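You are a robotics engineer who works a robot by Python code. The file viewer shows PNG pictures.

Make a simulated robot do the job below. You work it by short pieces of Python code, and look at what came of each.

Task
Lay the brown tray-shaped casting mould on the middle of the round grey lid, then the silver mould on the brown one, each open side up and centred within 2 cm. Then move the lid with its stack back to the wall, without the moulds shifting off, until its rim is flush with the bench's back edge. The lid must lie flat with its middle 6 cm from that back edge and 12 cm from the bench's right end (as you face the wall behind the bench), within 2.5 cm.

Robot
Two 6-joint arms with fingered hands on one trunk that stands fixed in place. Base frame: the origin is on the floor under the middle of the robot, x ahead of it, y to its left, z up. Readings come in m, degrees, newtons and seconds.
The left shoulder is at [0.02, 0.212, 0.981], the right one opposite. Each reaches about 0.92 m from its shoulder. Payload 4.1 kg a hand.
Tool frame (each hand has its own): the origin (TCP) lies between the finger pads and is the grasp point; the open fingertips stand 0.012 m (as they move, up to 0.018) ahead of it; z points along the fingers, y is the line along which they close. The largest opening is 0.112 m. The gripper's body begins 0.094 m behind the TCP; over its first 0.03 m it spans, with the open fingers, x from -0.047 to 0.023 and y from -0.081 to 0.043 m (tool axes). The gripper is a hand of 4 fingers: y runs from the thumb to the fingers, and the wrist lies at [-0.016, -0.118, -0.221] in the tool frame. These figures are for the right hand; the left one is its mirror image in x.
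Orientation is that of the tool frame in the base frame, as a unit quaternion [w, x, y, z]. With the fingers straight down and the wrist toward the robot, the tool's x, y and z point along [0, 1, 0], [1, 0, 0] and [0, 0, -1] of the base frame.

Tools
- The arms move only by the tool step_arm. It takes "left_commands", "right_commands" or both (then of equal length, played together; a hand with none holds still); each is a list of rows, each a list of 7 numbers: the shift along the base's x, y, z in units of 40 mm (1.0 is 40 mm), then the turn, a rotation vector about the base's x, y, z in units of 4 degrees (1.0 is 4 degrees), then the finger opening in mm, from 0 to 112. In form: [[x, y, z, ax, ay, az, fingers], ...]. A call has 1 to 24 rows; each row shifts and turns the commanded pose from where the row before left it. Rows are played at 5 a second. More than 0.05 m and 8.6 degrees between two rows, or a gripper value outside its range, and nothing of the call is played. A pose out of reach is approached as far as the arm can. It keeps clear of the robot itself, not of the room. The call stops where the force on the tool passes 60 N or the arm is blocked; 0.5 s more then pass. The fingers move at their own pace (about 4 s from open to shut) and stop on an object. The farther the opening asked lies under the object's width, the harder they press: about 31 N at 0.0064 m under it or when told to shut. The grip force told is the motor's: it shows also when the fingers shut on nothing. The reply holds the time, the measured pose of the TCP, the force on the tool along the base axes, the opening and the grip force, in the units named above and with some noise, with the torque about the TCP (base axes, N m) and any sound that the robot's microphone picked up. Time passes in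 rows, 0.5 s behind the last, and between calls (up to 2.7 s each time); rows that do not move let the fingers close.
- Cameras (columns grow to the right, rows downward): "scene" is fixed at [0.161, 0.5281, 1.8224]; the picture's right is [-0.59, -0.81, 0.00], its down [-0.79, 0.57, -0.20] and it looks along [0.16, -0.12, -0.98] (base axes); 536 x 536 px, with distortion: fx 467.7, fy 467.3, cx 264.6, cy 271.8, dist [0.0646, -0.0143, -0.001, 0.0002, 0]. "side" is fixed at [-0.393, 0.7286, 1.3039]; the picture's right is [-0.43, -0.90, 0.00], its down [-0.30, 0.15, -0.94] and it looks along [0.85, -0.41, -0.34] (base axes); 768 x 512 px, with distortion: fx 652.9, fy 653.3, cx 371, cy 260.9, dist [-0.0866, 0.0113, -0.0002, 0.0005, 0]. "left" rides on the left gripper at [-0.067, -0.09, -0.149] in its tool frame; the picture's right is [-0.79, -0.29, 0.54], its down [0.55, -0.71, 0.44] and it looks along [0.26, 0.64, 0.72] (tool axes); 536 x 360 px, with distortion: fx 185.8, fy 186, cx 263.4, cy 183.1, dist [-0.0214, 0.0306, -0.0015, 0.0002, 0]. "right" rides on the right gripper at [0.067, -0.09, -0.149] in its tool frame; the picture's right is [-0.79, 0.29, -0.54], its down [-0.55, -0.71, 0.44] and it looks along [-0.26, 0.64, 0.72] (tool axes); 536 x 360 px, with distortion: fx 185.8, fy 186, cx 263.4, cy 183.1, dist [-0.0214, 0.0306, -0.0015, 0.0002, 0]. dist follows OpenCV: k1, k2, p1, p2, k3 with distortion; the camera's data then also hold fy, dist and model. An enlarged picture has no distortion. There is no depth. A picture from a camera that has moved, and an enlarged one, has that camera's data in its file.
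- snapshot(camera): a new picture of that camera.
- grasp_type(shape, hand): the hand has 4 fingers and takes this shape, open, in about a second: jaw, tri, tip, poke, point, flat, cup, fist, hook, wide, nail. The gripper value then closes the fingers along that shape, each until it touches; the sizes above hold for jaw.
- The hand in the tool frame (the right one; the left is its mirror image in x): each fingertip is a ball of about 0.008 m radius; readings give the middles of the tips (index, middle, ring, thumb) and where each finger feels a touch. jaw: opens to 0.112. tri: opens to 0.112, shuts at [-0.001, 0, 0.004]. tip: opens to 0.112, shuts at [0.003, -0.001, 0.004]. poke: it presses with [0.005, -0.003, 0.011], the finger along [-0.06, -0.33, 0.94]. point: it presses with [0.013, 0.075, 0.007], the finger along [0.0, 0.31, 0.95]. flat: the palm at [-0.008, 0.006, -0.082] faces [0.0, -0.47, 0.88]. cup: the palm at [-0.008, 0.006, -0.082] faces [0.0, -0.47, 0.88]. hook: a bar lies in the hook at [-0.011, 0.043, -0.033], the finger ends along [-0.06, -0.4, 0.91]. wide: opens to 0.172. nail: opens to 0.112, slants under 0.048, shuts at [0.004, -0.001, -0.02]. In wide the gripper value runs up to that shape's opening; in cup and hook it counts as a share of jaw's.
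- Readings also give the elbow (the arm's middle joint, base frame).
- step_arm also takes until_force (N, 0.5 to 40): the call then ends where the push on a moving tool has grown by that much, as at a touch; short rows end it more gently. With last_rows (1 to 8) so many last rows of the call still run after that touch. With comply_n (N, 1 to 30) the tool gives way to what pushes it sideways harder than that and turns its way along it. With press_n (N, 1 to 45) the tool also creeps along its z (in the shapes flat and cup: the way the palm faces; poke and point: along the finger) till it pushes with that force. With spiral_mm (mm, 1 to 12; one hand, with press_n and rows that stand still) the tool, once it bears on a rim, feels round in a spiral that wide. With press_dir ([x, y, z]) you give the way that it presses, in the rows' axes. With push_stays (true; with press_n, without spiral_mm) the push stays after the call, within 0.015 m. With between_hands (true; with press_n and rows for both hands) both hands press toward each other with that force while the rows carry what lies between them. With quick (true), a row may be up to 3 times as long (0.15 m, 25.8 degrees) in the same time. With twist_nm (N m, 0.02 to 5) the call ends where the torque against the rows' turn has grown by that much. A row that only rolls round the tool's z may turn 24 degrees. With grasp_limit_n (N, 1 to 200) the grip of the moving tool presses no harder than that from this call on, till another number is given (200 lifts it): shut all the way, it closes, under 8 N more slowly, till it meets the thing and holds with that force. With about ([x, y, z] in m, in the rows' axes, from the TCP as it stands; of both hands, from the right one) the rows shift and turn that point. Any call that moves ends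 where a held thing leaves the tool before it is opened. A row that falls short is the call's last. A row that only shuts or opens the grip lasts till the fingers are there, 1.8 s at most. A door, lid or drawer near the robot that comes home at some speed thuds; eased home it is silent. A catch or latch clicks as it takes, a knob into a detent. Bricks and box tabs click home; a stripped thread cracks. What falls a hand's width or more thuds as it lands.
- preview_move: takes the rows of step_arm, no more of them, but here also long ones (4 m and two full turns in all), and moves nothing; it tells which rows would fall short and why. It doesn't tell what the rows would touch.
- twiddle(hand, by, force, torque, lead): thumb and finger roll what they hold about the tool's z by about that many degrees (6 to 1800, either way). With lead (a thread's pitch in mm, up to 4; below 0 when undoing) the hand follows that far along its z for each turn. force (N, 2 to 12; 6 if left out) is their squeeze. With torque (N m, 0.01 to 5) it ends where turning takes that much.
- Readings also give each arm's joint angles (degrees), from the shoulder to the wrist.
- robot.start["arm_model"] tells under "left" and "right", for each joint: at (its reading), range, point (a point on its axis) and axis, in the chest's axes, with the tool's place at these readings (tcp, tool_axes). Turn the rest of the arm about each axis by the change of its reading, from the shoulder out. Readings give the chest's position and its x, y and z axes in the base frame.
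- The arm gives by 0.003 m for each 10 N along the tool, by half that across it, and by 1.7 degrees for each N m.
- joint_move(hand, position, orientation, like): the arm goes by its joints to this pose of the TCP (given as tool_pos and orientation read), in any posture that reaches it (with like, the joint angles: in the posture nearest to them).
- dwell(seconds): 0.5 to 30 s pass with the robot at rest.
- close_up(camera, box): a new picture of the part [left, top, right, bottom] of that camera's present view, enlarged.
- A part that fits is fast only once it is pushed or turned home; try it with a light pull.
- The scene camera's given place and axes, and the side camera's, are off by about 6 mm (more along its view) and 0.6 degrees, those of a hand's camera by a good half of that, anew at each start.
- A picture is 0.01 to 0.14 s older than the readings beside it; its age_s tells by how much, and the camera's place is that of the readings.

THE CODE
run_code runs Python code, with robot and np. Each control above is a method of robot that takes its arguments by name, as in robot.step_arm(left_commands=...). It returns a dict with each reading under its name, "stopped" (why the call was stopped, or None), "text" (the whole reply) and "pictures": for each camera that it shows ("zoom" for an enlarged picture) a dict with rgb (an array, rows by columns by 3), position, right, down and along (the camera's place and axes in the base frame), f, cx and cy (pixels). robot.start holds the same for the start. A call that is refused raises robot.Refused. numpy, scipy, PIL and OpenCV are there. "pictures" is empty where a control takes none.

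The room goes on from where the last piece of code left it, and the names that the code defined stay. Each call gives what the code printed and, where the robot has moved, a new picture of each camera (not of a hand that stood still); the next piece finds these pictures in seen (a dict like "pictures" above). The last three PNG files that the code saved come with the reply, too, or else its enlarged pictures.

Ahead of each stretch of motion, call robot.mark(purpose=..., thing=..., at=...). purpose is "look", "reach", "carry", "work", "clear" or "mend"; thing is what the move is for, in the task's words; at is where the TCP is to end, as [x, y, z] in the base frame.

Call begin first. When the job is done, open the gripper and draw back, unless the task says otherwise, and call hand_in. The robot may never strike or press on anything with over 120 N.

Request:
begin()

```text
The code runs in /workdir/runs/start0.
t: 0.0
left_tool_pos: [0.0857, 0.6504, 1.1207]
left_orientation: [-0.001, 0.263, 0.965, 0.0]
left_contact_force: [-0.1, 0.7, -0.5]
left_ft_torque: [0.0, 0.01, -0.02]
left_gripper_width: 0.1118
left_finger_force: 0.0
left_shape: jaw
left_fingertips: [[-0.012, 0.0632, 0.0048], [0.011, 0.0639, 0.004], [0.0336, 0.0633, 0.0002], [0.0006, -0.0633, 0.0026]]
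left_joint angles: [74.6, -17.5, 0.0, 94.5, 7.1, 48.3, -20.8]
left_elbow: [0.0019, 0.2683, 1.351]
right_tool_pos: [0.2736, 0.1689, 1.1078]
right_orientation: [0.0, 0.262, 0.965, 0.0]
right_contact_force: [-0.2, 0.0, -0.2]
right_ft_torque: [-0.02, 0.01, -0.01]
right_gripper_width: 0.1116
right_finger_force: 0.1
right_shape: jaw
right_fingertips: [[0.0122, 0.0631, 0.0044], [-0.0108, 0.0642, 0.0042], [-0.0341, 0.0645, -0.0003], [-0.001, -0.0639, 0.0025]]
right_joint angles: [-68.9, 19.1, 0.0, 103.7, -18.8, 40.4, 18.8]
right_elbow: [0.0778, -0.1924, 1.35]
chest position: [-0.0003, 0.0002, 0.9802]
chest axes: [[1.0, 0.0, 0.0], [0.0, 1.0, 0.0], [0.0, 0.0, 1.0]]
at 0 s; pictures: scene, right, left, side
```

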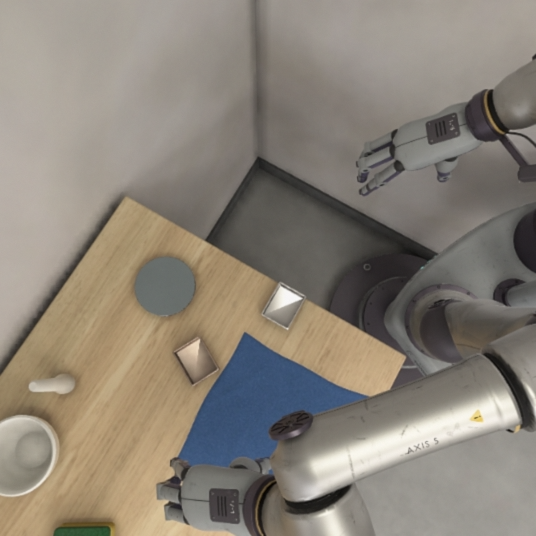

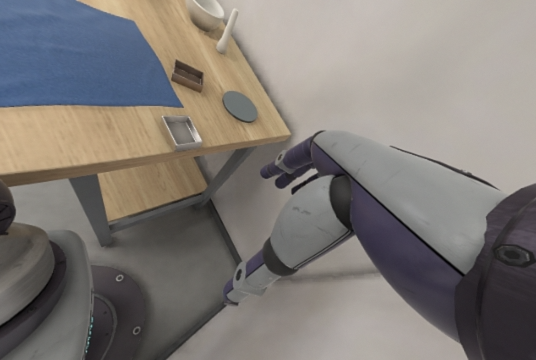

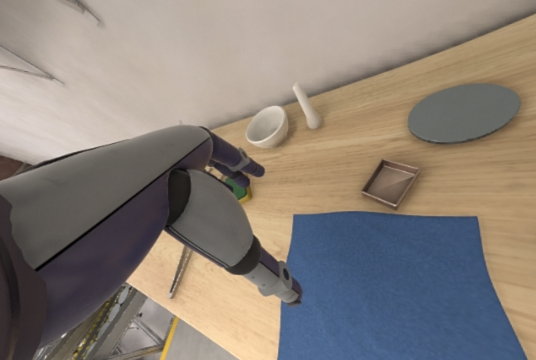

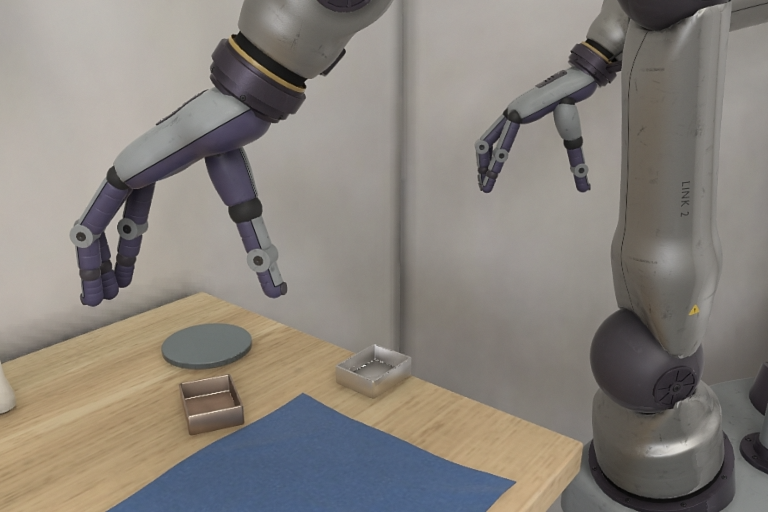

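```python
import json, cv2
from PIL import Image
s=robot.start
print(s.keys())
for k,v in s['pictures'].items():
    print(k,{a:(b if a!='rgb' else b.shape) for a,b in v.items()})
print(s['arm_model'])
def save(p,n): Image.fromarray(p['rgb'] if isinstance(p,dict) else p).save(n)
z1=robot.close_up(camera='scene',box=[110,180,330,400]); 
print(z1['text'])
z1=z1['pictures']['zoom']; print({a:(b if a!='rgb' else b.shape) for a,b in z1.items()})
z2=robot.close_up(camera='side',box=[140,270,440,470])['pictures']['zoom']
z3=robot.close_up(camera='right',box=[140,40,310,170])['pictures']['zoom']
save(z1,'z1.png');save(z2,'z2.png');save(z3,'z3.png')
```

```text
dict_keys(['stopped', 'text', 't', 'left_tool_pos', 'left_orientation', 'left_contact_force', 'left_ft_torque', 'left_gripper_width', 'left_finger_force', 'left_shape', 'left_fingertips', 'left_joint angles', 'left_elbow', 'right_tool_pos', 'right_orientation', 'right_contact_force', 'right_ft_torque', 'right_gripper_width', 'right_finger_force', 'right_shape', 'right_fingertips', 'right_joint angles', 'right_elbow', 'chest position', 'chest axes', 'pictures', 'arm_model'])
scene {'position': array([0.161 , 0.5281, 1.8224]), 'right': array([-0.5864, -0.8101,  0.    ]), 'down': array([-0.7931,  0.5741, -0.2033]), 'along': array([ 0.1647, -0.1192, -0.9791]), 'f': 467.7, 'cx': 264.6, 'cy': 271.8, 'fy': 467.3, 'dist': array([ 0.0646, -0.0143, -0.001 ,  0.0002,  0.    ]), 'model': 'radial', 'age_s': 0.082, 'rgb': (536, 536, 3)}
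right {'position': array([0.1702, 0.1228, 1.2568]), 'right': array([ 0.8291, -0.156 ,  0.5369]), 'down': array([ 0.1134, -0.8933, -0.4349]), 'along': array([ 0.5474,  0.4214, -0.723 ]), 'f': 185.8, 'cx': 263.4, 'cy': 183.1, 'fy': 186.0, 'dist': array([-0.0214,  0.0306, -0.0015,  0.0002,  0.    ]), 'model': 'radial', 'age_s': 0.091, 'rgb': (360, 536, 3)}
left {'position': array([0.0968, 0.5387, 1.2703]), 'right': array([ 0.5366, -0.649 , -0.5394]), 'down': array([-0.8375, -0.3314, -0.4344]), 'along': array([ 0.1031,  0.6848, -0.7214]), 'f': 185.8, 'cx': 263.4, 'cy': 183.1, 'fy': 186.0, 'dist': array([-0.0214,  0.0306, -0.0015,  0.0002,  0.    ]), 'model': 'radial', 'age_s': 0.069, 'rgb': (360, 536, 3)}
side {'position': array([-0.393 ,  0.7286,  1.3039]), 'right': array([-0.4347, -0.9006,  0.    ]), 'down': array([-0.3021,  0.1458, -0.9421]), 'along': array([ 0.8484, -0.4095, -0.3354]), 'f': 652.9, 'cx': 371.0, 'cy': 260.9, 'fy': 653.3, 'dist': array([-0.0866,  0.0113, -0.0002,  0.0005,  0.    ]), 'model': 'radial', 'age_s': 0.075, 'rgb': (512, 768, 3)}
{'left': {'at': [74.65, -17.49, 0.0, 94.46, 7.06, 48.33, -20.76], 'range': [[-129.0, 129.0], [-84.0, 118.0], [0.0, 0.0], [2.0, 147.0], [-164.0, 164.0], [-115.0, 115.0], [-172.0, 172.0]], 'point': [[0.02, 0.1566, -0.1514], [0.02, 0.2119, 0.0], [0.0111, 0.218, 0.1111], [-0.0004, 0.2675, 0.3693], [0.0206, 0.3584, 0.3953], [0.0104, 0.5561, 0.361], [0.0317, 0.5925, 0.3051]], 'axis': [[0.0, 0.3429, 0.9394], [-0.9643, 0.2487, -0.0908], [0.0, 0.0, 0.0], [-0.9643, 0.2487, -0.0908], [-0.2579, -0.9598, 0.1104], [-0.9497, 0.2309, -0.2117], [-0.3043, -0.519, 0.7988]], 'slides': [False, False, False, False, False, False, False], 'tcp': [0.0843, 0.6498, 0.1396], 'tool_axes': [[-0.8616, 0.5075, 0.0016], [0.5075, 0.8616, -0.0002], [-0.0015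, 0.0006, -1.0]]}, 'right': {'at': [-68.92, 19.06, 0.0, 103.72, -18.8, 40.36, 18.77], 'range': [[-129.0, 129.0], [-84.0, 118.0], [0.0, 0.0], [2.0, 147.0], [-164.0, 164.0], [-115.0, 115.0], [-172.0, 172.0]], 'point': [[0.02, -0.1566, -0.1514], [0.02, -0.2119, 0.0], [0.0331, -0.2161, 0.1108], [0.0761, -0.1918, 0.3692], [0.1103, -0.1022, 0.3827], [0.2273, 0.0577, 0.349], [0.2487, 0.094, 0.2931]], 'axis': [[0.0, 0.3429, -0.9394], [-0.9331, 0.3379, 0.1233], [0.0, 0.0, 0.0], [-0.9331, 0.3379, 0.1233], [0.3024, 0.9226, -0.2396], [-0.9461, 0.2598, -0.1937], [0.3058, 0.5183, -0.7987]], 'slides': [False, False, False, False, False, False, False], 'tcp': [0.2731, 0.1679, 0.1277], 'tool_axes': [[-0.8613, 0.5082, 0.0], [0.5082, 0.8612, -0.0001], [0.0, 0.0, -1.0]]}}
2.44 times; it has an f, cx and cy of its own
{'position': array([0.161 , 0.5281, 1.8224]), 'right': array([-0.5864, -0.8101,  0.    ]), 'down': array([-0.7931,  0.5741, -0.2033]), 'along': array([ 0.1647, -0.1192, -0.9791]), 'f': 1143.2, 'cx': 375.8, 'cy': 223.7, 'age_s': 0.082, 'rgb': (536, 536, 3)}
at 0 s; pictures: z1.png, z2.png, z3.png
```

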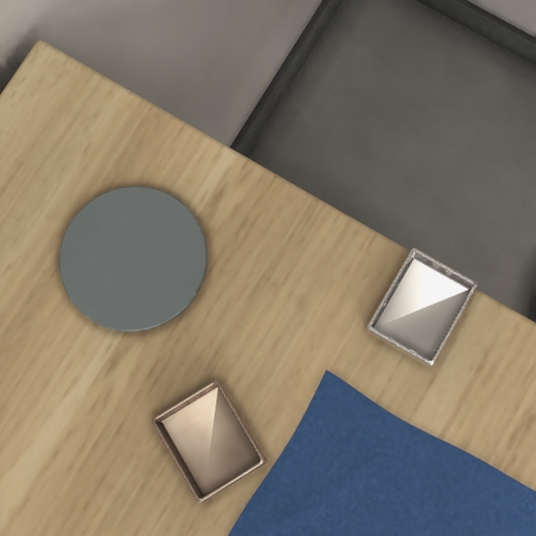

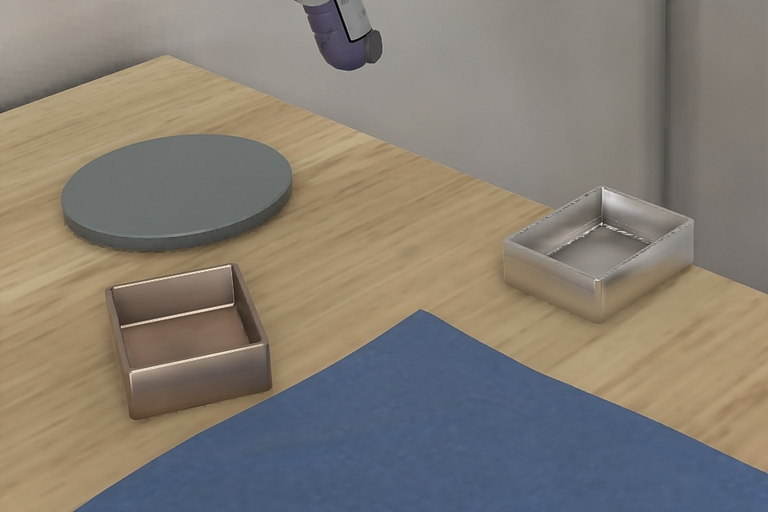

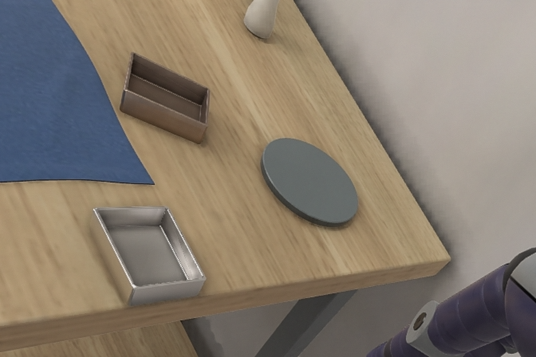

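```python
def ray(p,u,v):
    if 'dist' in p:
        K=np.array([[p['f'],0,p['cx']],[0,p['fy'],p['cy']],[0,0,1]])
        x,y=cv2.undistortPoints(np.array([[[u,v]]],float),K,np.array(p['dist']))[0,0]
    else:
        x,y=(u-p['cx'])/p['f'],(v-p['cy'])/p['f']
    d=x*np.array(p['right'])+y*np.array(p['down'])+np.array(p['along'])
    return np.array(p['position']),d/np.linalg.norm(d)
def proj(p,X):
    X=np.atleast_2d(X)-p['position']
    c=np.stack([X@p['right'],X@p['down'],X@p['along']],1)
    if 'dist' in p:
        K=np.array([[p['f'],0,p['cx']],[0,p['fy'],p['cy']],[0,0,1]])
        return cv2.projectPoints(c,np.zeros(3),np.zeros(3),K,np.array(p['dist']))[0][:,0]
    return np.stack([c[:,0]/c[:,2]*p['f']+p['cx'],c[:,1]/c[:,2]*p['f']+p['cy']],1)
def onz(p,u,v,z):
    o,d=ray(p,u,v); return o+d*(z-o[2])/d[2]
def tri(*obs):
    A=np.zeros((3,3));b=np.zeros(3);R=[]
    for p,u,v in obs:
        o,d=ray(p,u,v);M=np.eye(3)-np.outer(d,d);A+=M;b+=M@o;R.append((o,M))
    X=np.linalg.solve(A,b)
    return X.round(4),[round(float(np.linalg.norm(M@(X-o))),4) for o,M in R]
np.set_printoptions(suppress=True,precision=4)
P0=robot.start['pictures']
print('corner',tri((z1,39,40),(z2,167,55),(z3,451,259)))
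print('cloth',tri((z1,327,370),(z2,421,309),(z3,154,184)))
print('front corner',tri((P0['scene'],406,356),(P0['side'],583,442)))
def cu(cam,box): return robot.close_up(camera=cam,box=box)['pictures']['zoom']
a1=cu('scene',[151,316,241,406]);a2=cu('scene',[239,261,329,351]);a3=cu('scene',[120,241,210,331])
save(a1,'z1.png');save(a2,'z2.png');save(a3,'z3.png')
```

```text
corner (array([0.6107, 0.5526, 0.8995]), [0.0038, 0.003, 0.0041])
cloth (array([0.239 , 0.5143, 0.9029]), [0.0044, 0.0029, 0.0032])
front corner (array([0.0202, 0.2903, 0.9045]), [0.0038, 0.0038])
at 0 s; pictures: z1.png, z2.png, z3.png
```

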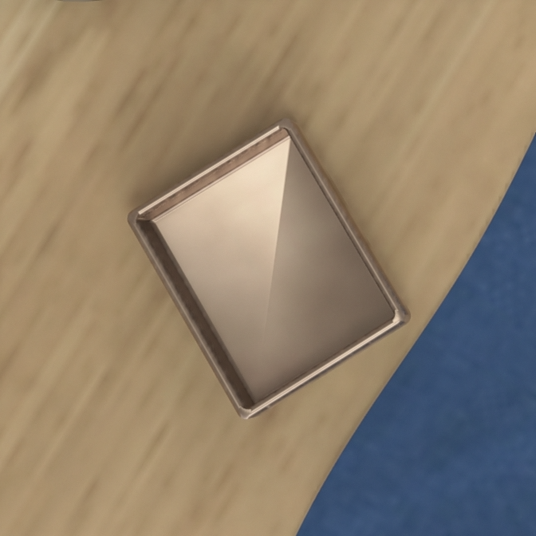

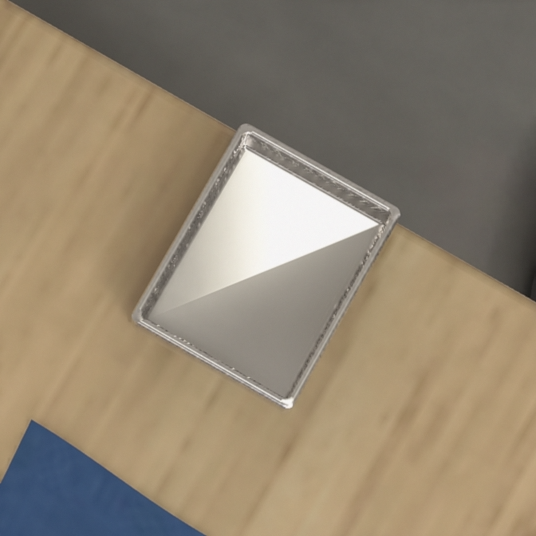

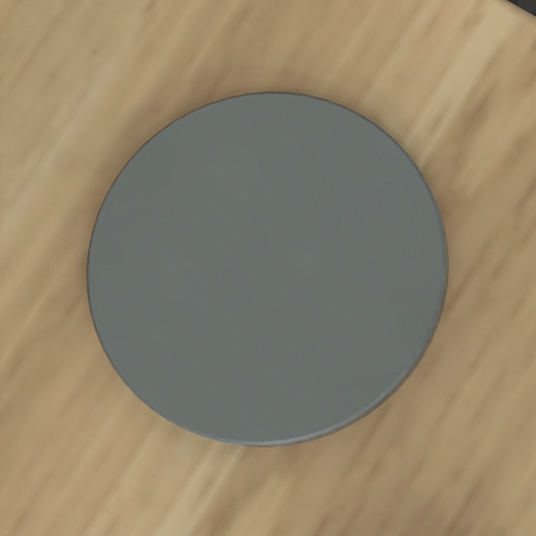

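```python
b1=cu('side',[148,362,276,447]);b2=cu('side',[310,328,438,413]);b3=cu('side',[143,285,271,371])
save(b1,'z1.png');save(b2,'z2.png');save(b3,'z3.png')
```

```text
at 0 s; pictures: z1.png, z2.png, z3.png
```

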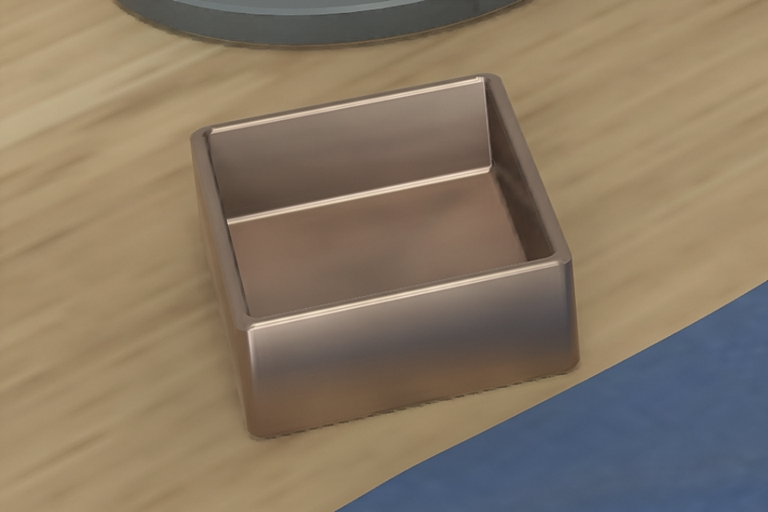

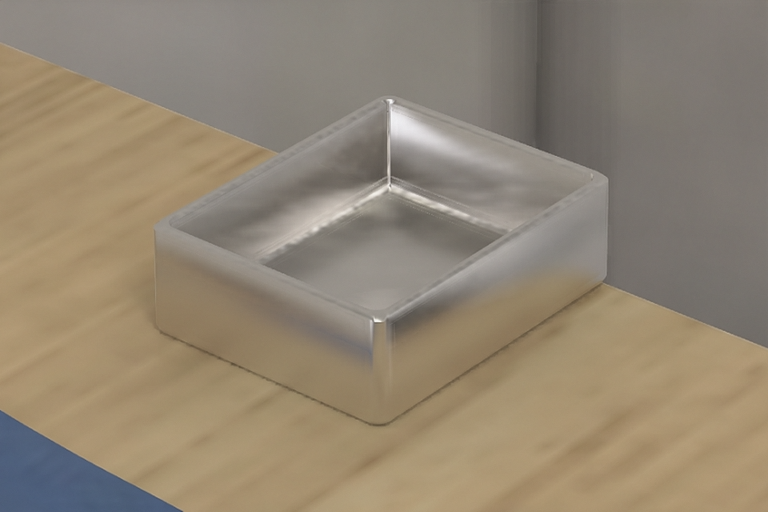

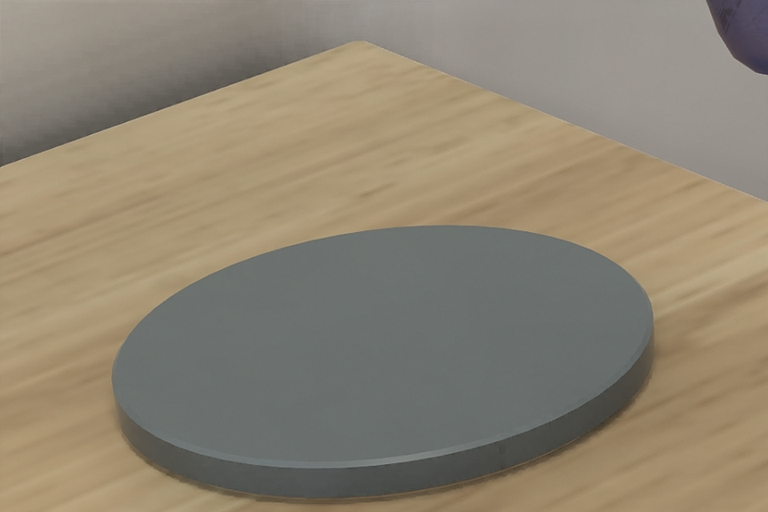

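```python
c1=cu('right',[143,46,233,106]);c2=cu('right',[137,101,227,161]);c3=cu('right',[210,82,300,142])
save(c1,'z1.png');save(c2,'z2.png');save(c3,'z3.png')
```

```text
at 0 s; pictures: z1.png, z2.png, z3.png
```

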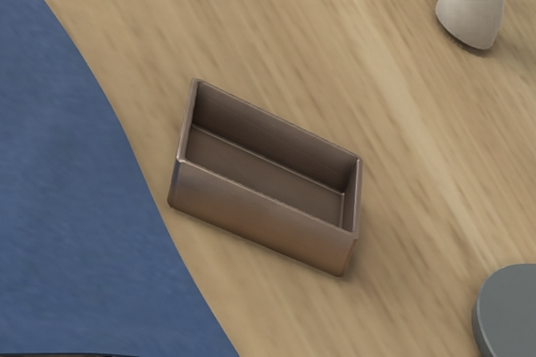

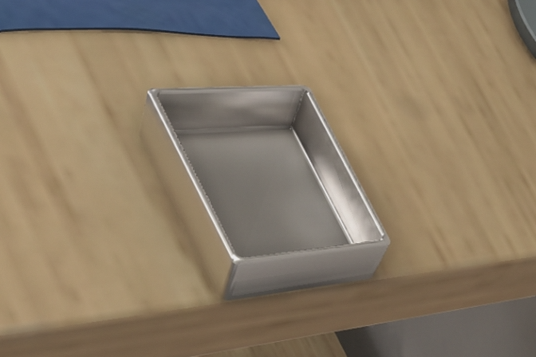

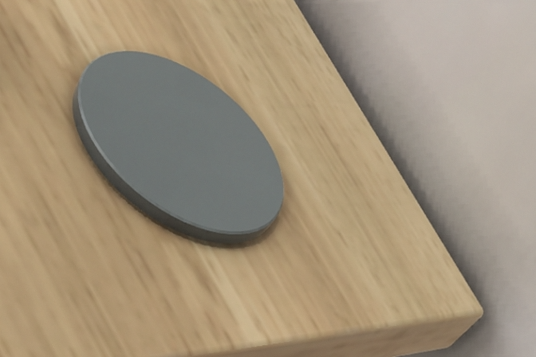

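```python
d1=cu('left',[346,154,436,214]);d2=cu('left',[400,68,530,156]);d3=cu('left',[280,0,536,230])
save(d1,'z1.png');save(d2,'z2.png');save(d3,'z3.png')
```

```text
at 0 s; pictures: z1.png, z2.png, z3.png
```

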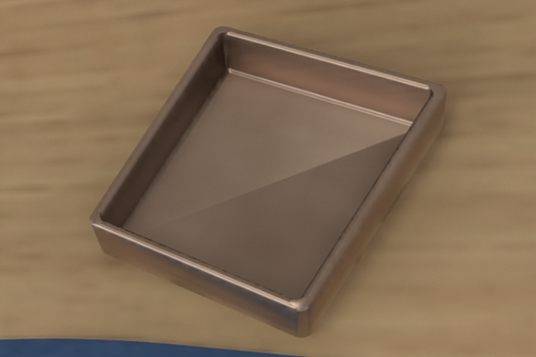

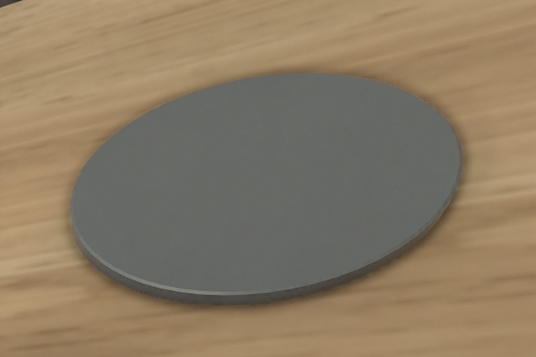

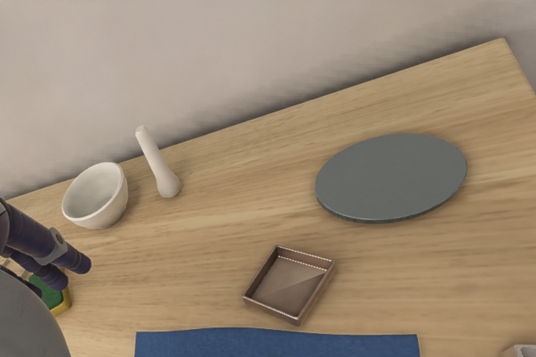

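```python
from scipy.optimize import least_squares
from scipy.spatial.transform import Rotation as Rot
def corr(p,c):
    q=dict(p);R=Rot.from_rotvec(c[3:6]).as_matrix()
    q['position']=p['position']+c[:3]
    for k in('right','down','along'): q[k]=R@p[k]
    return q
def boxpts(b,h):
    x,y,a,L,W,H=b;u=np.array([np.cos(a),np.sin(a),0]);v=np.array([-np.sin(a),np.cos(a),0]);c=np.array([x,y,h])
    bot=[c+sx*u*L/2+sy*v*W/2 for sx,sy in((1,-1),(1,1),(-1,1),(-1,-1))]
    return np.array([p+[0,0,H] for p in bot]+bot)
for n,(u,v) in dict(A=(290,116),B=(126,216),C=(244,421),D=(412,318)).items(): print(n,onz(a1,u,v,.926))
for n,(u,v) in dict(E=(242,122),F=(402,210),G=(291,410),H=(130,319)).items(): print(n,onz(a2,u,v,.926))
# brown order: A,B,C,D ; silver order: H,G,F,E
obsB=[('scene',a1,{0:(290,116),1:(126,216),2:(244,421),3:(412,318)}),
('side',b1,{0:(497,72),1:(190,130),2:(243,329),3:(574,260),6:(252,441),7:(582,369)}),
('right',c1,{3:(177,160),0:(358,237),1:(363,157),2:(193,77),7:(167,205),4:(343,278)}),
('left',d1,{1:(218,25),0:(448,86),3:(305,310),2:(88,220),7:(304,339),6:(101,251)})]
obsS=[('scene',a2,{3:(242,122),2:(402,210),1:(291,410),0:(130,319)}),
('side',b2,{3:(388,94),2:(611,175),1:(381,321),0:(152,226),5:(381,429),4:(153,328),6:(609,279)}),
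('right',c2,{1:(146,89),0:(308,86),3:(391,242),2:(234,262),6:(225,299),7:(374,277)})]
obsC=[('scene',z1,(39,39)),('side',b3,(358,38)),('right',c3,(484,313)),('left',d3,(504,37))]
obsK=[('scene',a2,(31,419)),('side',z2,(421,309)),('right',c2,(280,38)),('left',d3,(416,334))]
obsF=[('scene',P0['scene'],(406,356)),('side',P0['side'],(583,442))]
obsL=[('scene',a3,[(87,272),(270,92),(448,262),(262,445),(140,143),(397,142),(142,398),(394,395)]),
('side',b3,[(112,378),(450,225),(654,315),(310,468),(200,278),(560,412)]),
('right',c3,[(128,51),(283,192),(230,234),(77,98)]),
('left',d2,[(71,212),(310,72),(461,158),(225,295)])]
cams=['scene','side','right','left']
def res(x):
    C={c:x[6*i:6*i+6] for i,c in enumerate(cams)};h=x[24];B=x[25:31];S=x[31:37];Cn=np.r_[x[37:39],h];K=np.r_[x[39:41],h+.001];F=np.r_[x[41:43],h];L=x[43:47]
    r=[]
    for c in cams:
        k=1 if c in('scene','side') else .6
        r+=list(C[c][:3]/(.004*k))+list(C[c][3:]/(np.radians(.4)*k))
    def e(c,p,X,uv,s=.0005):
        o,d=ray(corr(p,C[c]),*uv);return list(np.cross(X-o,d)/s)
    for ob,b in((obsB,B),(obsS,S)):
        pts=boxpts(b,h)
        for c,p,o in ob:
            for i,uv in o.items(): r+=e(c,p,pts[i],uv)
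    for ob,X,s in((obsC,Cn,.001),(obsK,K,.001),(obsF,F,.002)):
        for c,p,uv in ob: r+=e(c,p,X,uv,s)
    for c,p,l in obsL:
        for uv in l: r.append((np.linalg.norm(onz(corr(p,C[c]),*uv,h+L[3])[:2]-L[:2])-L[2])/.001)
    return np.array(r)
x0=np.r_[np.zeros(24),.9,.26,.62,-.15,.075,.06,.025,.23,.42,1.96,.075,.06,.025,.61,.55,.24,.51,.02,.29,.42,.59,.06,.008]
o=least_squares(res,x0,x_scale=.01);x=o.x
CC={c:x[6*i:6*i+6] for i,c in enumerate(cams)}
print(o.cost,len(o.fun));print({c:(v[:3],np.degrees(v[3:])) for c,v in CC.items()})
h=x[24];B=x[25:31];S=x[31:37];Cn=x[37:39];F=x[41:43];L=x[43:47]
print('h',h,'B',B,np.degrees(B[2]),'S',S,np.degrees(S[2]),'Cn',Cn,'F',F,'L',L)
print('sd',np.sqrt(np.diag(np.linalg.inv(o.jac.T@o.jac)))[24:])
print('side edge dir',np.degrees(np.arctan2(*(Cn-F)[::-1])),np.linalg.norm(Cn-F))
for c,p,uv in[('scene',P0['scene'],(0,374)),('side',b3,(0,166)),('left',d3,(10,198)),('left',d3,(250,119)),('right',c3,(296,0))]:
    X=onz(corr(p,CC[c]),*uv,h);print(X,np.degrees(np.arctan2(*(X[:2]-Cn)[::-1])))
```

```text
A [0.284 0.591 0.926]
B [0.2884 0.6508 0.926 ]
C [0.2143 0.6559 0.926 ]
D [0.2094 0.5955 0.926 ]
E [0.279  0.4066 0.926 ]
F [0.225  0.3817 0.926 ]
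G [0.1942 0.4494 0.926 ]
H [0.2481 0.474  0.926 ]
25.67840387890077 193
{'scene': (array([ 0.0014, -0.0006, -0.0007]), array([-0.2889,  0.2036,  0.326 ])), 'side': (array([ 0.0013, -0.0001, -0.0015]), array([ 0.2453, -0.0377, -0.0449])), 'right': (array([ 0.001 , -0.0001,  0.0017]), array([-0.1584, -0.348 , -0.023 ])), 'left': (array([-0.0019,  0.0003, -0.0009]), array([ 0.0371,  0.106 , -0.1322]))}
h 0.9012398124014801 B [ 0.2467  0.6189 -0.0605  0.0743  0.0592  0.0233] -3.4661579384231307 S [0.2356 0.4229 2.0043 0.0742 0.059  0.0229] 114.83700611769342 Cn [0.6105 0.5513] F [0.0212 0.2866] L [0.4041 0.5886 0.0596 0.0091]
sd [0.0028 0.0021 0.002  0.0035 0.0004 0.0004 0.0003 0.0019 0.0018 0.0038
 0.0004 0.0004 0.0004 0.0036 0.0023 0.0021 0.0019 0.0024 0.0025 0.0026
 0.0021 0.0004 0.0005]
side edge dir 24.19002596716446 0.6460468848644051
[0.4436 0.9311 0.9012] 113.73320871837275
[0.5634 0.6525 0.9012] 114.9745598124457
[0.2633 1.3276 0.9012] 114.10025804753896
[0.5089 0.7822 0.9012] 113.74901716726164
[0.5109 0.7764 0.9012] 113.87157911969184
at 0 s; pictures: none, as the robot has not moved
```

```python
nb=np.array([np.cos(np.radians(24)),np.sin(np.radians(24))]);tb=np.array([-nb[1],nb[0]])
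T=Cn-.06*nb+.12*tb;print('target',T,'lid in bench',(Cn-L[:2])@nb,(L[:2]-Cn)@tb)
AM=robot.start['arm_model']['left'];chest=np.array(robot.start['chest position'])
def fk(q):
    R=np.eye(3);t=np.zeros(3);pts=[]
    for i in range(7):
        p=np.array(AM['point'][i]);a=np.array(AM['axis'][i]);pts.append(R@p+t+chest)
        if np.linalg.norm(a)<.5: continue
        Ri=Rot.from_rotvec(a/np.linalg.norm(a)*np.radians(q[i]-AM['at'][i])).as_matrix()
        t=R@(p-Ri@p)+t;R=R@Ri
    return R@np.array(AM['tcp'])+t+chest,R@np.array(AM['tool_axes']).T,np.array(pts)
def ori(head,pitch=0,roll=0):
    a=np.radians(head);y=np.array([np.cos(a),np.sin(a),0]);z=np.array([0,0,-1.]);x=np.cross(y,z)
    return Rot.from_matrix(np.stack([x,y,z],1))*Rot.from_euler('xy',[pitch,roll],degrees=True)
def ik(p,R,q0=None):
    q0=np.array(AM['at'] if q0 is None else q0,float)
    def f(q):
        a,b,_=fk(q);return np.r_[(a-p)*5,(Rot.from_matrix(b)*R.inv()).as_rotvec(),q[2]]
    o=least_squares(f,q0);return o.x.round(1),round(o.cost,6)
def rq(q): return Rot.from_quat([q[1],q[2],q[3],q[0]])
for name,p,R in[('brown',[B[0],B[1],.916],ori(86.5)),('lid86',[L[0],L[1],.925],ori(86.5)),('lid114',[L[0],L[1],.925],ori(114)),('lid24',[L[0],L[1],.95],ori(24)),
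 ('s25',[S[0],S[1],.916],ori(24.8)),('s25p',[S[0],S[1],.916],ori(24.8,4)),('s25r',[S[0],S[1],.916],ori(24.8,0,-4)),('s25pr',[S[0],S[1],.916],ori(24.8,3,-4)),('s115',[S[0],S[1],.916],ori(114.8)),
 ('push0',[*(L[:2]-.14*nb),.914],ori(24)),('push1',[*(T-.13*nb),.914],ori(24))]:
    q,c=ik(np.array(p),R);print(name,q,c,'wrist',fk(q)[2][5],'elbow',fk(q)[2][3])
p0=np.array(s['left_tool_pos']);R0=rq(s['left_orientation'])
def longrows(p,R,wps):
    rows=[]
    for p1,R1,g in wps:
        rows.append([*((np.array(p1)-p)/.04),*((R1*R.inv()).as_rotvec(degrees=True)/4),g]);p=np.array(p1);R=R1
    return [[float(a) for a in r] for r in rows]
for R in (ori(24.8),ori(24.8,3,-4),ori(114.8)):
    print(robot.preview_move(left_commands=longrows(p0,R0,[([L[0],L[1],1.0],ori(70),90),([S[0],S[1],.97],R,90),([S[0],S[1],.916],R,90)]))['text'])
sc=corr(P0['scene'],CC['scene'])
print('pestle',onz(sc,65,384,.915))
```

```text
target [0.5069 0.6366] lid in bench 0.17335654717969162 0.1180188397110255
brown [ 48.6  -1.2  -0.  135.5 -97.3  32.1 120.8] 0.0 wrist [0.2229 0.502  1.1376] elbow [0.0387 0.3601 1.3232]
lid86 [ 25.5  14.5  -0.  115.6 -77.6  49.3 115.6] 0.0 wrist [0.3803 0.4716 1.1463] elbow [0.1357 0.3845 1.2912]
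lid114 [ 20.7  22.2  -0.  102.6 -62.4  68.7 128.2] 0.0 wrist [0.4372 0.4737 1.1466] elbow [0.1828 0.3834 1.2699]
lid24 [ 34.5   8.2  -0.  106.6 -19.3  18.2  -1.1] 0.0 wrist [0.2895 0.5554 1.1713] elbow [0.0932 0.384  1.3041]
s25 [ 44.  -21.7   0.  157.5 -71.8  -2.5  46.7] 0.00313 wrist [0.1217 0.4071 1.1483] elbow [-0.0549  0.2676  1.3425]
s25p [ 45.3 -20.5   0.  157.3 -91.3   0.2  65.2] 0.000513 wrist [0.1389 0.4002 1.1505] elbow [-0.048   0.2717  1.3432]
s25r [ 41.4 -20.7  -0.  157.1 -51.5  -3.8  30.4] 0.000617 wrist [0.1124 0.4118 1.1379] elbow [-0.0534  0.2753  1.3415]
s25pr [ 43.4 -20.2   0.  157.2 -68.9  -2.4  46.3] 7.8e-05 wrist [0.1251 0.4106 1.1432] elbow [-0.0488  0.2753  1.3424]
s115 [  0.8  -1.3  -0.  149.7 -57.6  69.4 157.6] 0.0 wrist [0.2702 0.3087 1.1372] elbow [0.0477 0.3403 1.3304]
push0 [ 42.7  -5.7   0.  130.1   1.2   7.3 -26.2] 0.0 wrist [0.1615 0.4987 1.1356] elbow [0.0192 0.3399 1.3317]
push1 [ 37.2   8.8  -0.  113.9 -23.4  10.    1.7] 0.0 wrist [0.2735 0.5506 1.1357] elbow [0.0938 0.3891 1.3013]
left hand would fall short: row 2, 3 (row 2: joint 3 at its end (1 is at the shoulder); short by 0.06 m and 12.0 degrees; no clear posture reaches the last pose from here; it does with the tool turned by [5.0, 14.0, 0.0] degrees about the base axes)
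left fingertips at the last pose, as now bent (base frame): [[0.297, 0.438, 0.912], [0.288, 0.459, 0.912], [0.279, 0.48, 0.916], [0.177, 0.395, 0.913]]
left hand would fall short: row 3 (row 3: joint 3 at its end (1 is at the shoulder); short by 0.051 m and 0.0 degrees; no clear posture reaches the last pose from here; it does with the tool turned by [-6.0, 14.0, -1.0] degrees about the base axes)
left fingertips at the last pose, as now bent (base frame): [[0.297, 0.437, 0.909], [0.288, 0.458, 0.907], [0.279, 0.48, 0.91], [0.176, 0.395, 0.917]]
left hand would fall short: row 3 (row 3: joint 3 at its end (1 is at the shoulder); short by 0.022 m and 0.0 degrees; another posture of the arm reaches the last pose)
left fingertips at the last pose, as now bent (base frame): [[0.219, 0.484, 0.912], [0.198, 0.476, 0.912], [0.177, 0.466, 0.916], [0.261, 0.364, 0.913]]
pestle [0.3543 0.8393 0.915 ]
at 0 s; pictures: scene, side
```

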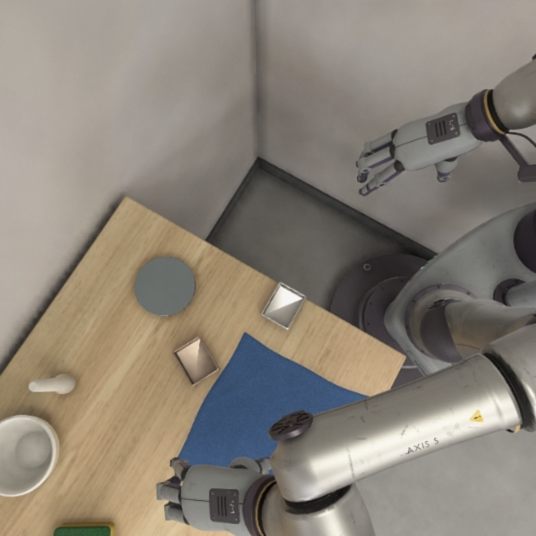

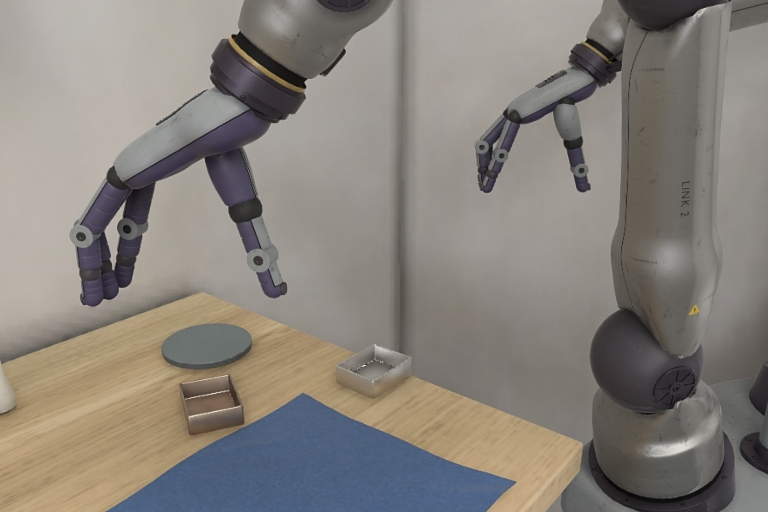

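```python
rng=np.random.default_rng(0)
RG=np.array(AM['range'])
def allik(p,R,n=25):
    sols=[]
    for _ in range(n):
        q0=np.array([40,0,0,130,rng.uniform(-160,160),rng.uniform(-100,100),rng.uniform(-170,170)])
        q,c=ik(np.array(p),R,q0);q=(q+180)%360-180
        if c<1e-6 and not any(np.abs(q-s_).max()<2 for s_ in sols): sols.append(q)
    return sols
for hd,pi,ro in[(114.8,0,0),(114.8,0,8),(114.8,3,6),(-65.2,0,0),(24.8,0,-15),(24.8,0,-25),(24.8,5,-15)]:
    print('silver',hd,pi,ro,*allik([S[0],S[1],.916],ori(hd,pi,ro),12),sep='\n   ') 
for nm,p,hd in[('brown',[B[0],B[1],.916],-3.5),('brown',[B[0],B[1],.916],86.5),('lid',[L[0],L[1],.93],-3.5),('lid',[L[0],L[1],.93],-40),('lid',[L[0],L[1],.93],-65)]:
    print(nm,hd,*allik(p,ori(hd),12))
```

```text
silver
   114.8
   0
   0
   [ 15.3   1.2   0.  127.7 119.2 -71.  -45.3]
   [  0.8  -1.3   0.  149.7 -57.6  69.4 157.6]
silver
   114.8
   0
   8
   [  2.1   2.5   0.  143.6 -52.   73.  148.4]
   [ 16.9   4.7   0.  122.5 123.1 -75.6 -53.6]
silver
   114.8
   3
   6
   [  3.3   0.    0.  144.4 -52.2  70.1 147.7]
   [ 18.8   2.4   0.  123.4 124.1 -72.1 -55. ]
silver
   -65.2
   0
   0
   [  65.     0.7    0.   124.4 -158.3  -63.4   35.8]
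   [  43.5    1.6    0.   114.4   22.6   64.7 -121.3]
silver
   24.8
   0
   -15
   [ 51.3 -14.5   0.  135.9  48.   23.  -67.7]
   [ 65.7 -17.1   0.  157.1 -93.  -26.3  59.5]
   [  71.4   82.9    0.  -130.9  110.   148.1   74.2]
silver
   24.8
   0
   -25
   [ 63.2  -9.1   0.  131.1  57.5  38.5 -78.6]
   [  77.6   87.1    0.  -127.8  107.4  138.7   69.6]
   [  76.6  -11.8    0.   153.8 -103.9  -40.    66. ]
silver
   24.8
   5
   -15
   [  67.3  -15.8    0.   153.  -110.1  -26.1   74.9]
   [ 45.  -13.9   0.  135.5  30.5  22.1 -46.9]
brown -3.5 [  79.1    6.9    0.   113.4 -131.5  -46.7   60.3] [ 64.6   8.5   0.   95.4  35.1  49.9 -91.6]
brown 86.5 [  52.5    1.3    0.   111.   116.9  -32.7 -101.6] [ 48.6  -1.2   0.  135.5 -97.3  32.1 120.8]
lid -3.5 [ 41.7  15.5   0.   88.   20.2  39.8 -63.3] [  56.6   14.2    0.   101.6 -141.   -36.    86.7]
lid -40 [ 44.4  27.    0.   64.3  23.8  73.4 -93.2] [  57.7   25.7    0.    77.3 -152.   -68.6   68.8]
lid -65 [  55.4   35.8    0.    56.2 -159.8  -91.1   56.8] [  42.7   37.1    0.    44.7   20.5   96.2 -107.8]
at 0 s; pictures: none, as the robot has not moved
```

```python
wps=[([B[0],B[1],.97],ori(-3.5),96),([B[0],B[1],.922],ori(-3.5),96),([B[0],B[1],.96],ori(-3.5),96),([L[0],L[1],.96],ori(-65),96),([L[0],L[1],.93],ori(-65),96),([L[0],L[1],.975],ori(-65),96),
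([S[0],S[1],.975],ori(-65),96),([S[0],S[1],.922],ori(-65),96),([S[0],S[1],.985],ori(-65),96),([L[0],L[1],.985],ori(24),96),([L[0],L[1],.953],ori(24),96),([L[0],L[1],1.0],ori(24),96),
([*(L[:2]-.13*nb),1.0],ori(24),96),([*(L[:2]-.13*nb),.918],ori(24),96),([*(T-.12*nb),.918],ori(24),96)]
print(robot.preview_move(left_commands=longrows(p0,R0,wps))['text'])
q=AM['at']
for p,R,g in wps:
    q,c=ik(np.array(p),R,q);print(q,c)
```

```text
every row is in reach
left fingertips at the last pose, as now bent (base frame): [[0.459, 0.602, 0.914], [0.45, 0.623, 0.914], [0.441, 0.644, 0.918], [0.338, 0.561, 0.915]]
[ 62.8   4.5   0.   90.9  30.8  56.1 -84. ] 0.0
[ 64.4   8.   -0.   95.   34.6  50.5 -90.7] 0.0
[ 63.1   5.2  -0.   91.9  31.5  54.9 -85.3] 0.0
[  41.9   36.9   -0.    39.1   20.8  101.4 -105. ] 0.0
[  42.7   37.1    0.    44.7   20.5   96.2 -107.8] 0.0
[  41.5   37.2   -0.    35.5   21.   104.4 -103.4] 0.0
[  40.5   -3.6    0.   108.6   21.2   73.8 -114. ] 0.0
[  43.2    0.9   -0.   113.9   22.5   65.5 -120.4] 0.0
[  39.9   -4.3    0.   107.4   21.    75.3 -112.7] 0.0
[ 32.8   6.1   0.  102.2 -17.3  24.9  -2.6] 0.0
[ 34.4   8.    0.  106.2 -19.1  18.8  -1.3] 0.0
[ 32.1   5.4   0.  100.2 -16.8  27.7  -2.9] 0.0
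[ 36.9 -12.7  -0.  121.4 -10.5  23.5 -11.5] 0.0
[ 41.8  -5.1   0.  129.5  -4.2   7.4 -20.1] 0.0
[ 36.6   9.8   0.  111.4 -22.3  11.7   1. ] 0.0
at 0 s; pictures: scene, side
```

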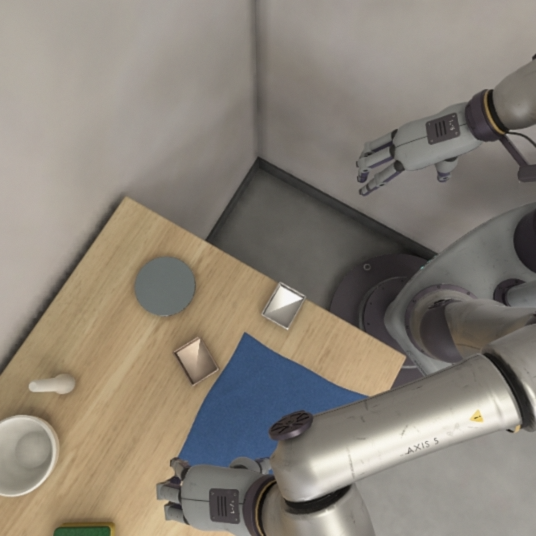

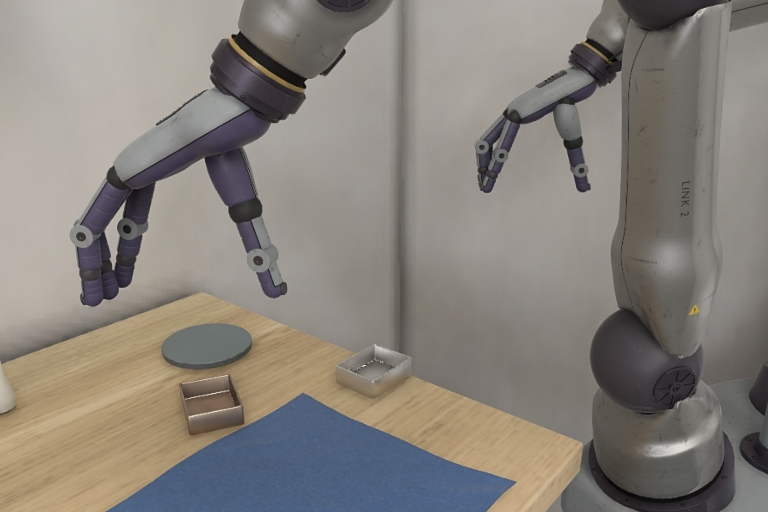

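```python
from scipy.interpolate import BPoly
last=robot.start
def cur(): return np.array(last['left_tool_pos']),rq(last['left_orientation'])
def mkrows(ctrl,R1,g,n,start=None,rot=(0,1),ease=True):
    p,R=start if start else cur()
    C=np.array([p]+[np.array(c,float) for c in ctrl]);bz=BPoly(C[:,None,:],[0,1])
    uu=np.linspace(0,1,400);PP=bz(uu);d=np.r_[0,np.cumsum(np.linalg.norm(np.diff(PP,axis=0),axis=1))]+uu*1e-9
    rv=(R1*R.inv()).as_rotvec();w=[]
    sm=lambda t:(.7*(3*t*t-2*t**3)+.3*t) if ease else t
    for i in range(1,n+1):
        t=i/n;pos=bz(np.interp(sm(t)*d[-1],d,uu));tr=sm(np.clip((t-rot[0])/(rot[1]-rot[0]),0,1))
        w.append((pos,Rot.from_rotvec(rv*tr)*R,g if np.isscalar(g) else g[i-1]))
    return longrows(p,R,w)
def show(r):
    print('stopped',r['stopped'],'t',r['t'])
    for k,v in r.items():
        if k.startswith('left') and k!='left_elbow' or 'sound' in k: print(' ',k,v)
def step(rows,**kw):
    global last
    last=robot.step_arm(left_commands=rows,**kw);show(last);return last
robot.mark(purpose='reach',thing='brown casting mould',at=[float(B[0]),float(B[1]),.922])
last=robot.grasp_type(shape='tri',hand='left');print(last['text'])
r=step(mkrows([[B[0]-.03,B[1],1.06],[B[0],B[1],.965]],ori(-3.5),96,11))
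print(r['text'])
```

```text
t: 0.9
left_tool_pos: [0.0856, 0.6504, 1.1207]
left_orientation: [-0.001, 0.263, 0.965, 0.0]
left_contact_force: [0.5, 0.5, 0.0]
left_ft_torque: [-0.01, 0.01, 0.02]
left_gripper_width: 0.1118
left_finger_force: 0.0
left_shape: tri
left_fingertips: [[-0.012, 0.0632, 0.0048], [0.011, 0.0639, 0.004], [0.0274, -0.0179, -0.0366], [0.0006, -0.0633, 0.0026]]
left_joint angles: [74.5, -17.5, 0.0, 94.5, 6.9, 48.3, -20.5]
left_elbow: [-0.0002, 0.2658, 1.3498]
right_tool_pos: [0.2736, 0.1689, 1.1077]
right_orientation: [0.0, 0.262, 0.965, 0.0]
right_contact_force: [-0.3, 0.5, -1.1]
right_ft_torque: [-0.01, -0.02, 0.03]
right_gripper_width: 0.1116
right_finger_force: 0.0
right_shape: jaw
right_fingertips: [[0.0122, 0.0631, 0.0044], [-0.0108, 0.0642, 0.0042], [-0.0341, 0.0645, -0.0003], [-0.001, -0.0639, 0.0025]]
right_joint angles: [-68.8, 19.1, 0.0, 103.6, -18.8, 40.4, 18.7]
right_elbow: [0.0753, -0.19, 1.3498]
chest position: [-0.0007, 0.001, 0.981]
chest axes: [[1.0, 0.0, 0.0], [0.0, 1.0, 0.0], [0.0, 0.0, 1.0]]
stopped None t 3.5
  left_tool_pos [0.2457, 0.6176, 0.9634]
  left_orientation [-0.001, 0.73, 0.684, 0.0]
  left_contact_force [-0.4, 0.1, -1.0]
  left_ft_torque [-0.02, -0.03, 0.03]
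  left_gripper_width 0.095
  left_finger_force 0.1
  left_shape tri
  left_fingertips [[-0.0102, 0.0547, 0.0039], [0.0112, 0.0565, 0.0042], [0.0272, -0.0205, -0.0451], [-0.0004, -0.0566, 0.0026]]
  left_joint angles [63.1, 4.9, 0.0, 91.6, 31.2, 55.5, -85.0]
  left joints allow a turn about the tool's z of [120.0, -30.0]
t: 3.5
left_tool_pos: [0.2457, 0.6176, 0.9634]
left_orientation: [-0.001, 0.73, 0.684, 0.0]
left_contact_force: [-0.4, 0.1, -1.0]
left_ft_torque: [-0.02, -0.03, 0.03]
left_gripper_width: 0.095
left_finger_force: 0.1
left_shape: tri
left_fingertips: [[-0.0102, 0.0547, 0.0039], [0.0112, 0.0565, 0.0042], [0.0272, -0.0205, -0.0451], [-0.0004, -0.0566, 0.0026]]
left_joint angles: [63.1, 4.9, 0.0, 91.6, 31.2, 55.5, -85.0]
left_elbow: [0.0527, 0.3924, 1.3038]
right_tool_pos: [0.2737, 0.169, 1.1077]
right_orientation: [0.0, 0.262, 0.965, 0.0]
right_contact_force: [0.0, 0.4, 0.3]
right_ft_torque: [0.0, 0.03, 0.01]
right_gripper_width: 0.1116
right_finger_force: 0.1
right_shape: jaw
right_fingertips: [[0.0122, 0.0631, 0.0044], [-0.0108, 0.0642, 0.0042], [-0.0341, 0.0645, -0.0003], [-0.001, -0.0639, 0.0025]]
right_joint angles: [-68.9, 19.1, 0.0, 103.7, -18.8, 40.3, 18.7]
right_elbow: [0.0753, -0.19, 1.3498]
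left joints allow a turn about the tool's z of: [120.0, -30.0]
chest position: [-0.0006, 0.0011, 0.981]
chest axes: [[1.0, 0.0, -0.0001], [0.0, 1.0, -0.0001], [0.0001, 0.0001, 1.0]]
at 4 s; pictures: scene, left, side
```

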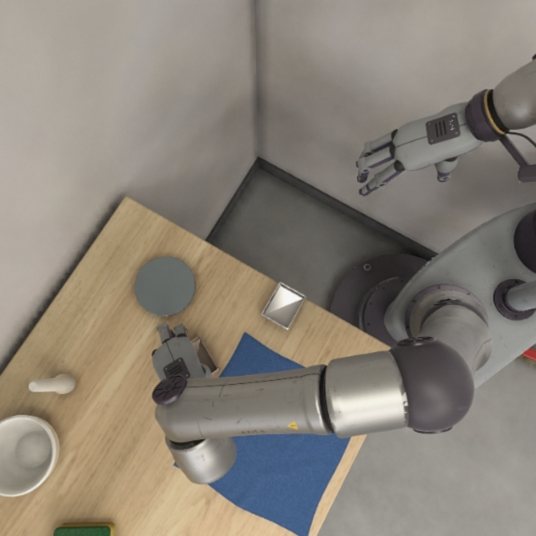

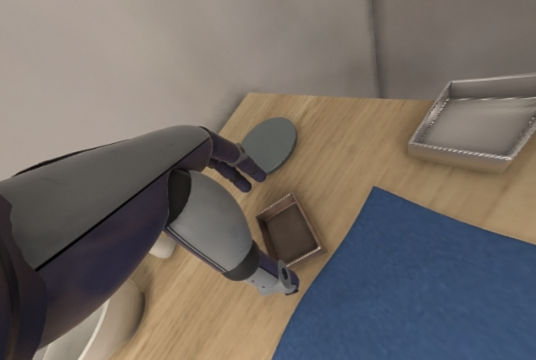

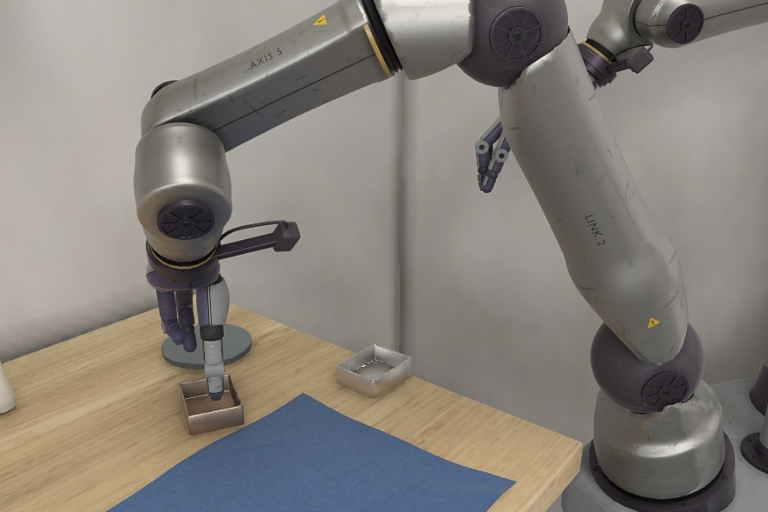

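```python
st1=last;P1=dict(seen)
e1=cu('left',[200,180,380,301]);e2=cu('left',[386,70,536,180]);e3=cu('side',[120,320,300,440])
save(e1,'z1.png');save(e2,'z2.png');save(e3,'z3.png')
Rl0=rq(robot.start['left_orientation'])
def lc(p,c=None,st=None):
    c=CC['left'] if c is None else c
    Rr=rq((st or last)['left_orientation'])*Rl0.inv()
    return corr(p,np.r_[Rr.apply(c[:3]),Rr.apply(c[3:])])
print(proj(lc(e1),boxpts(B,h)).round(0));print(proj(lc(e2),boxpts(S,h)).round(0))
def tips(st=None):
    st=st or last;return rq(st['left_orientation']).apply(np.array(st['left_fingertips']))+st['left_tool_pos']
print('tips side',proj(corr(e3,CC['side']),tips()).round(0),'tips left',proj(lc(e1),tips()).round(0))
```

```text
[[275.  36.]
 [166. 108.]
 [220. 279.]
 [363. 201.]
 [297.  56.]
 [193. 123.]
 [250. 283.]
 [383. 213.]]
[[120. 245.]
 [416. 301.]
 [555.  50.]
 [238.  50.]
 [119. 286.]
 [383. 346.]
 [509. 119.]
 [228. 105.]]
tips side [[389. 100.]
 [309. 111.]
 [264.  75.]
 [420. 296.]] tips left [[185.  -5.]
 [143.  22.]
 [ 54. 187.]
 [270. 296.]]
at 4 s; pictures: z1.png, z2.png, z3.png
```

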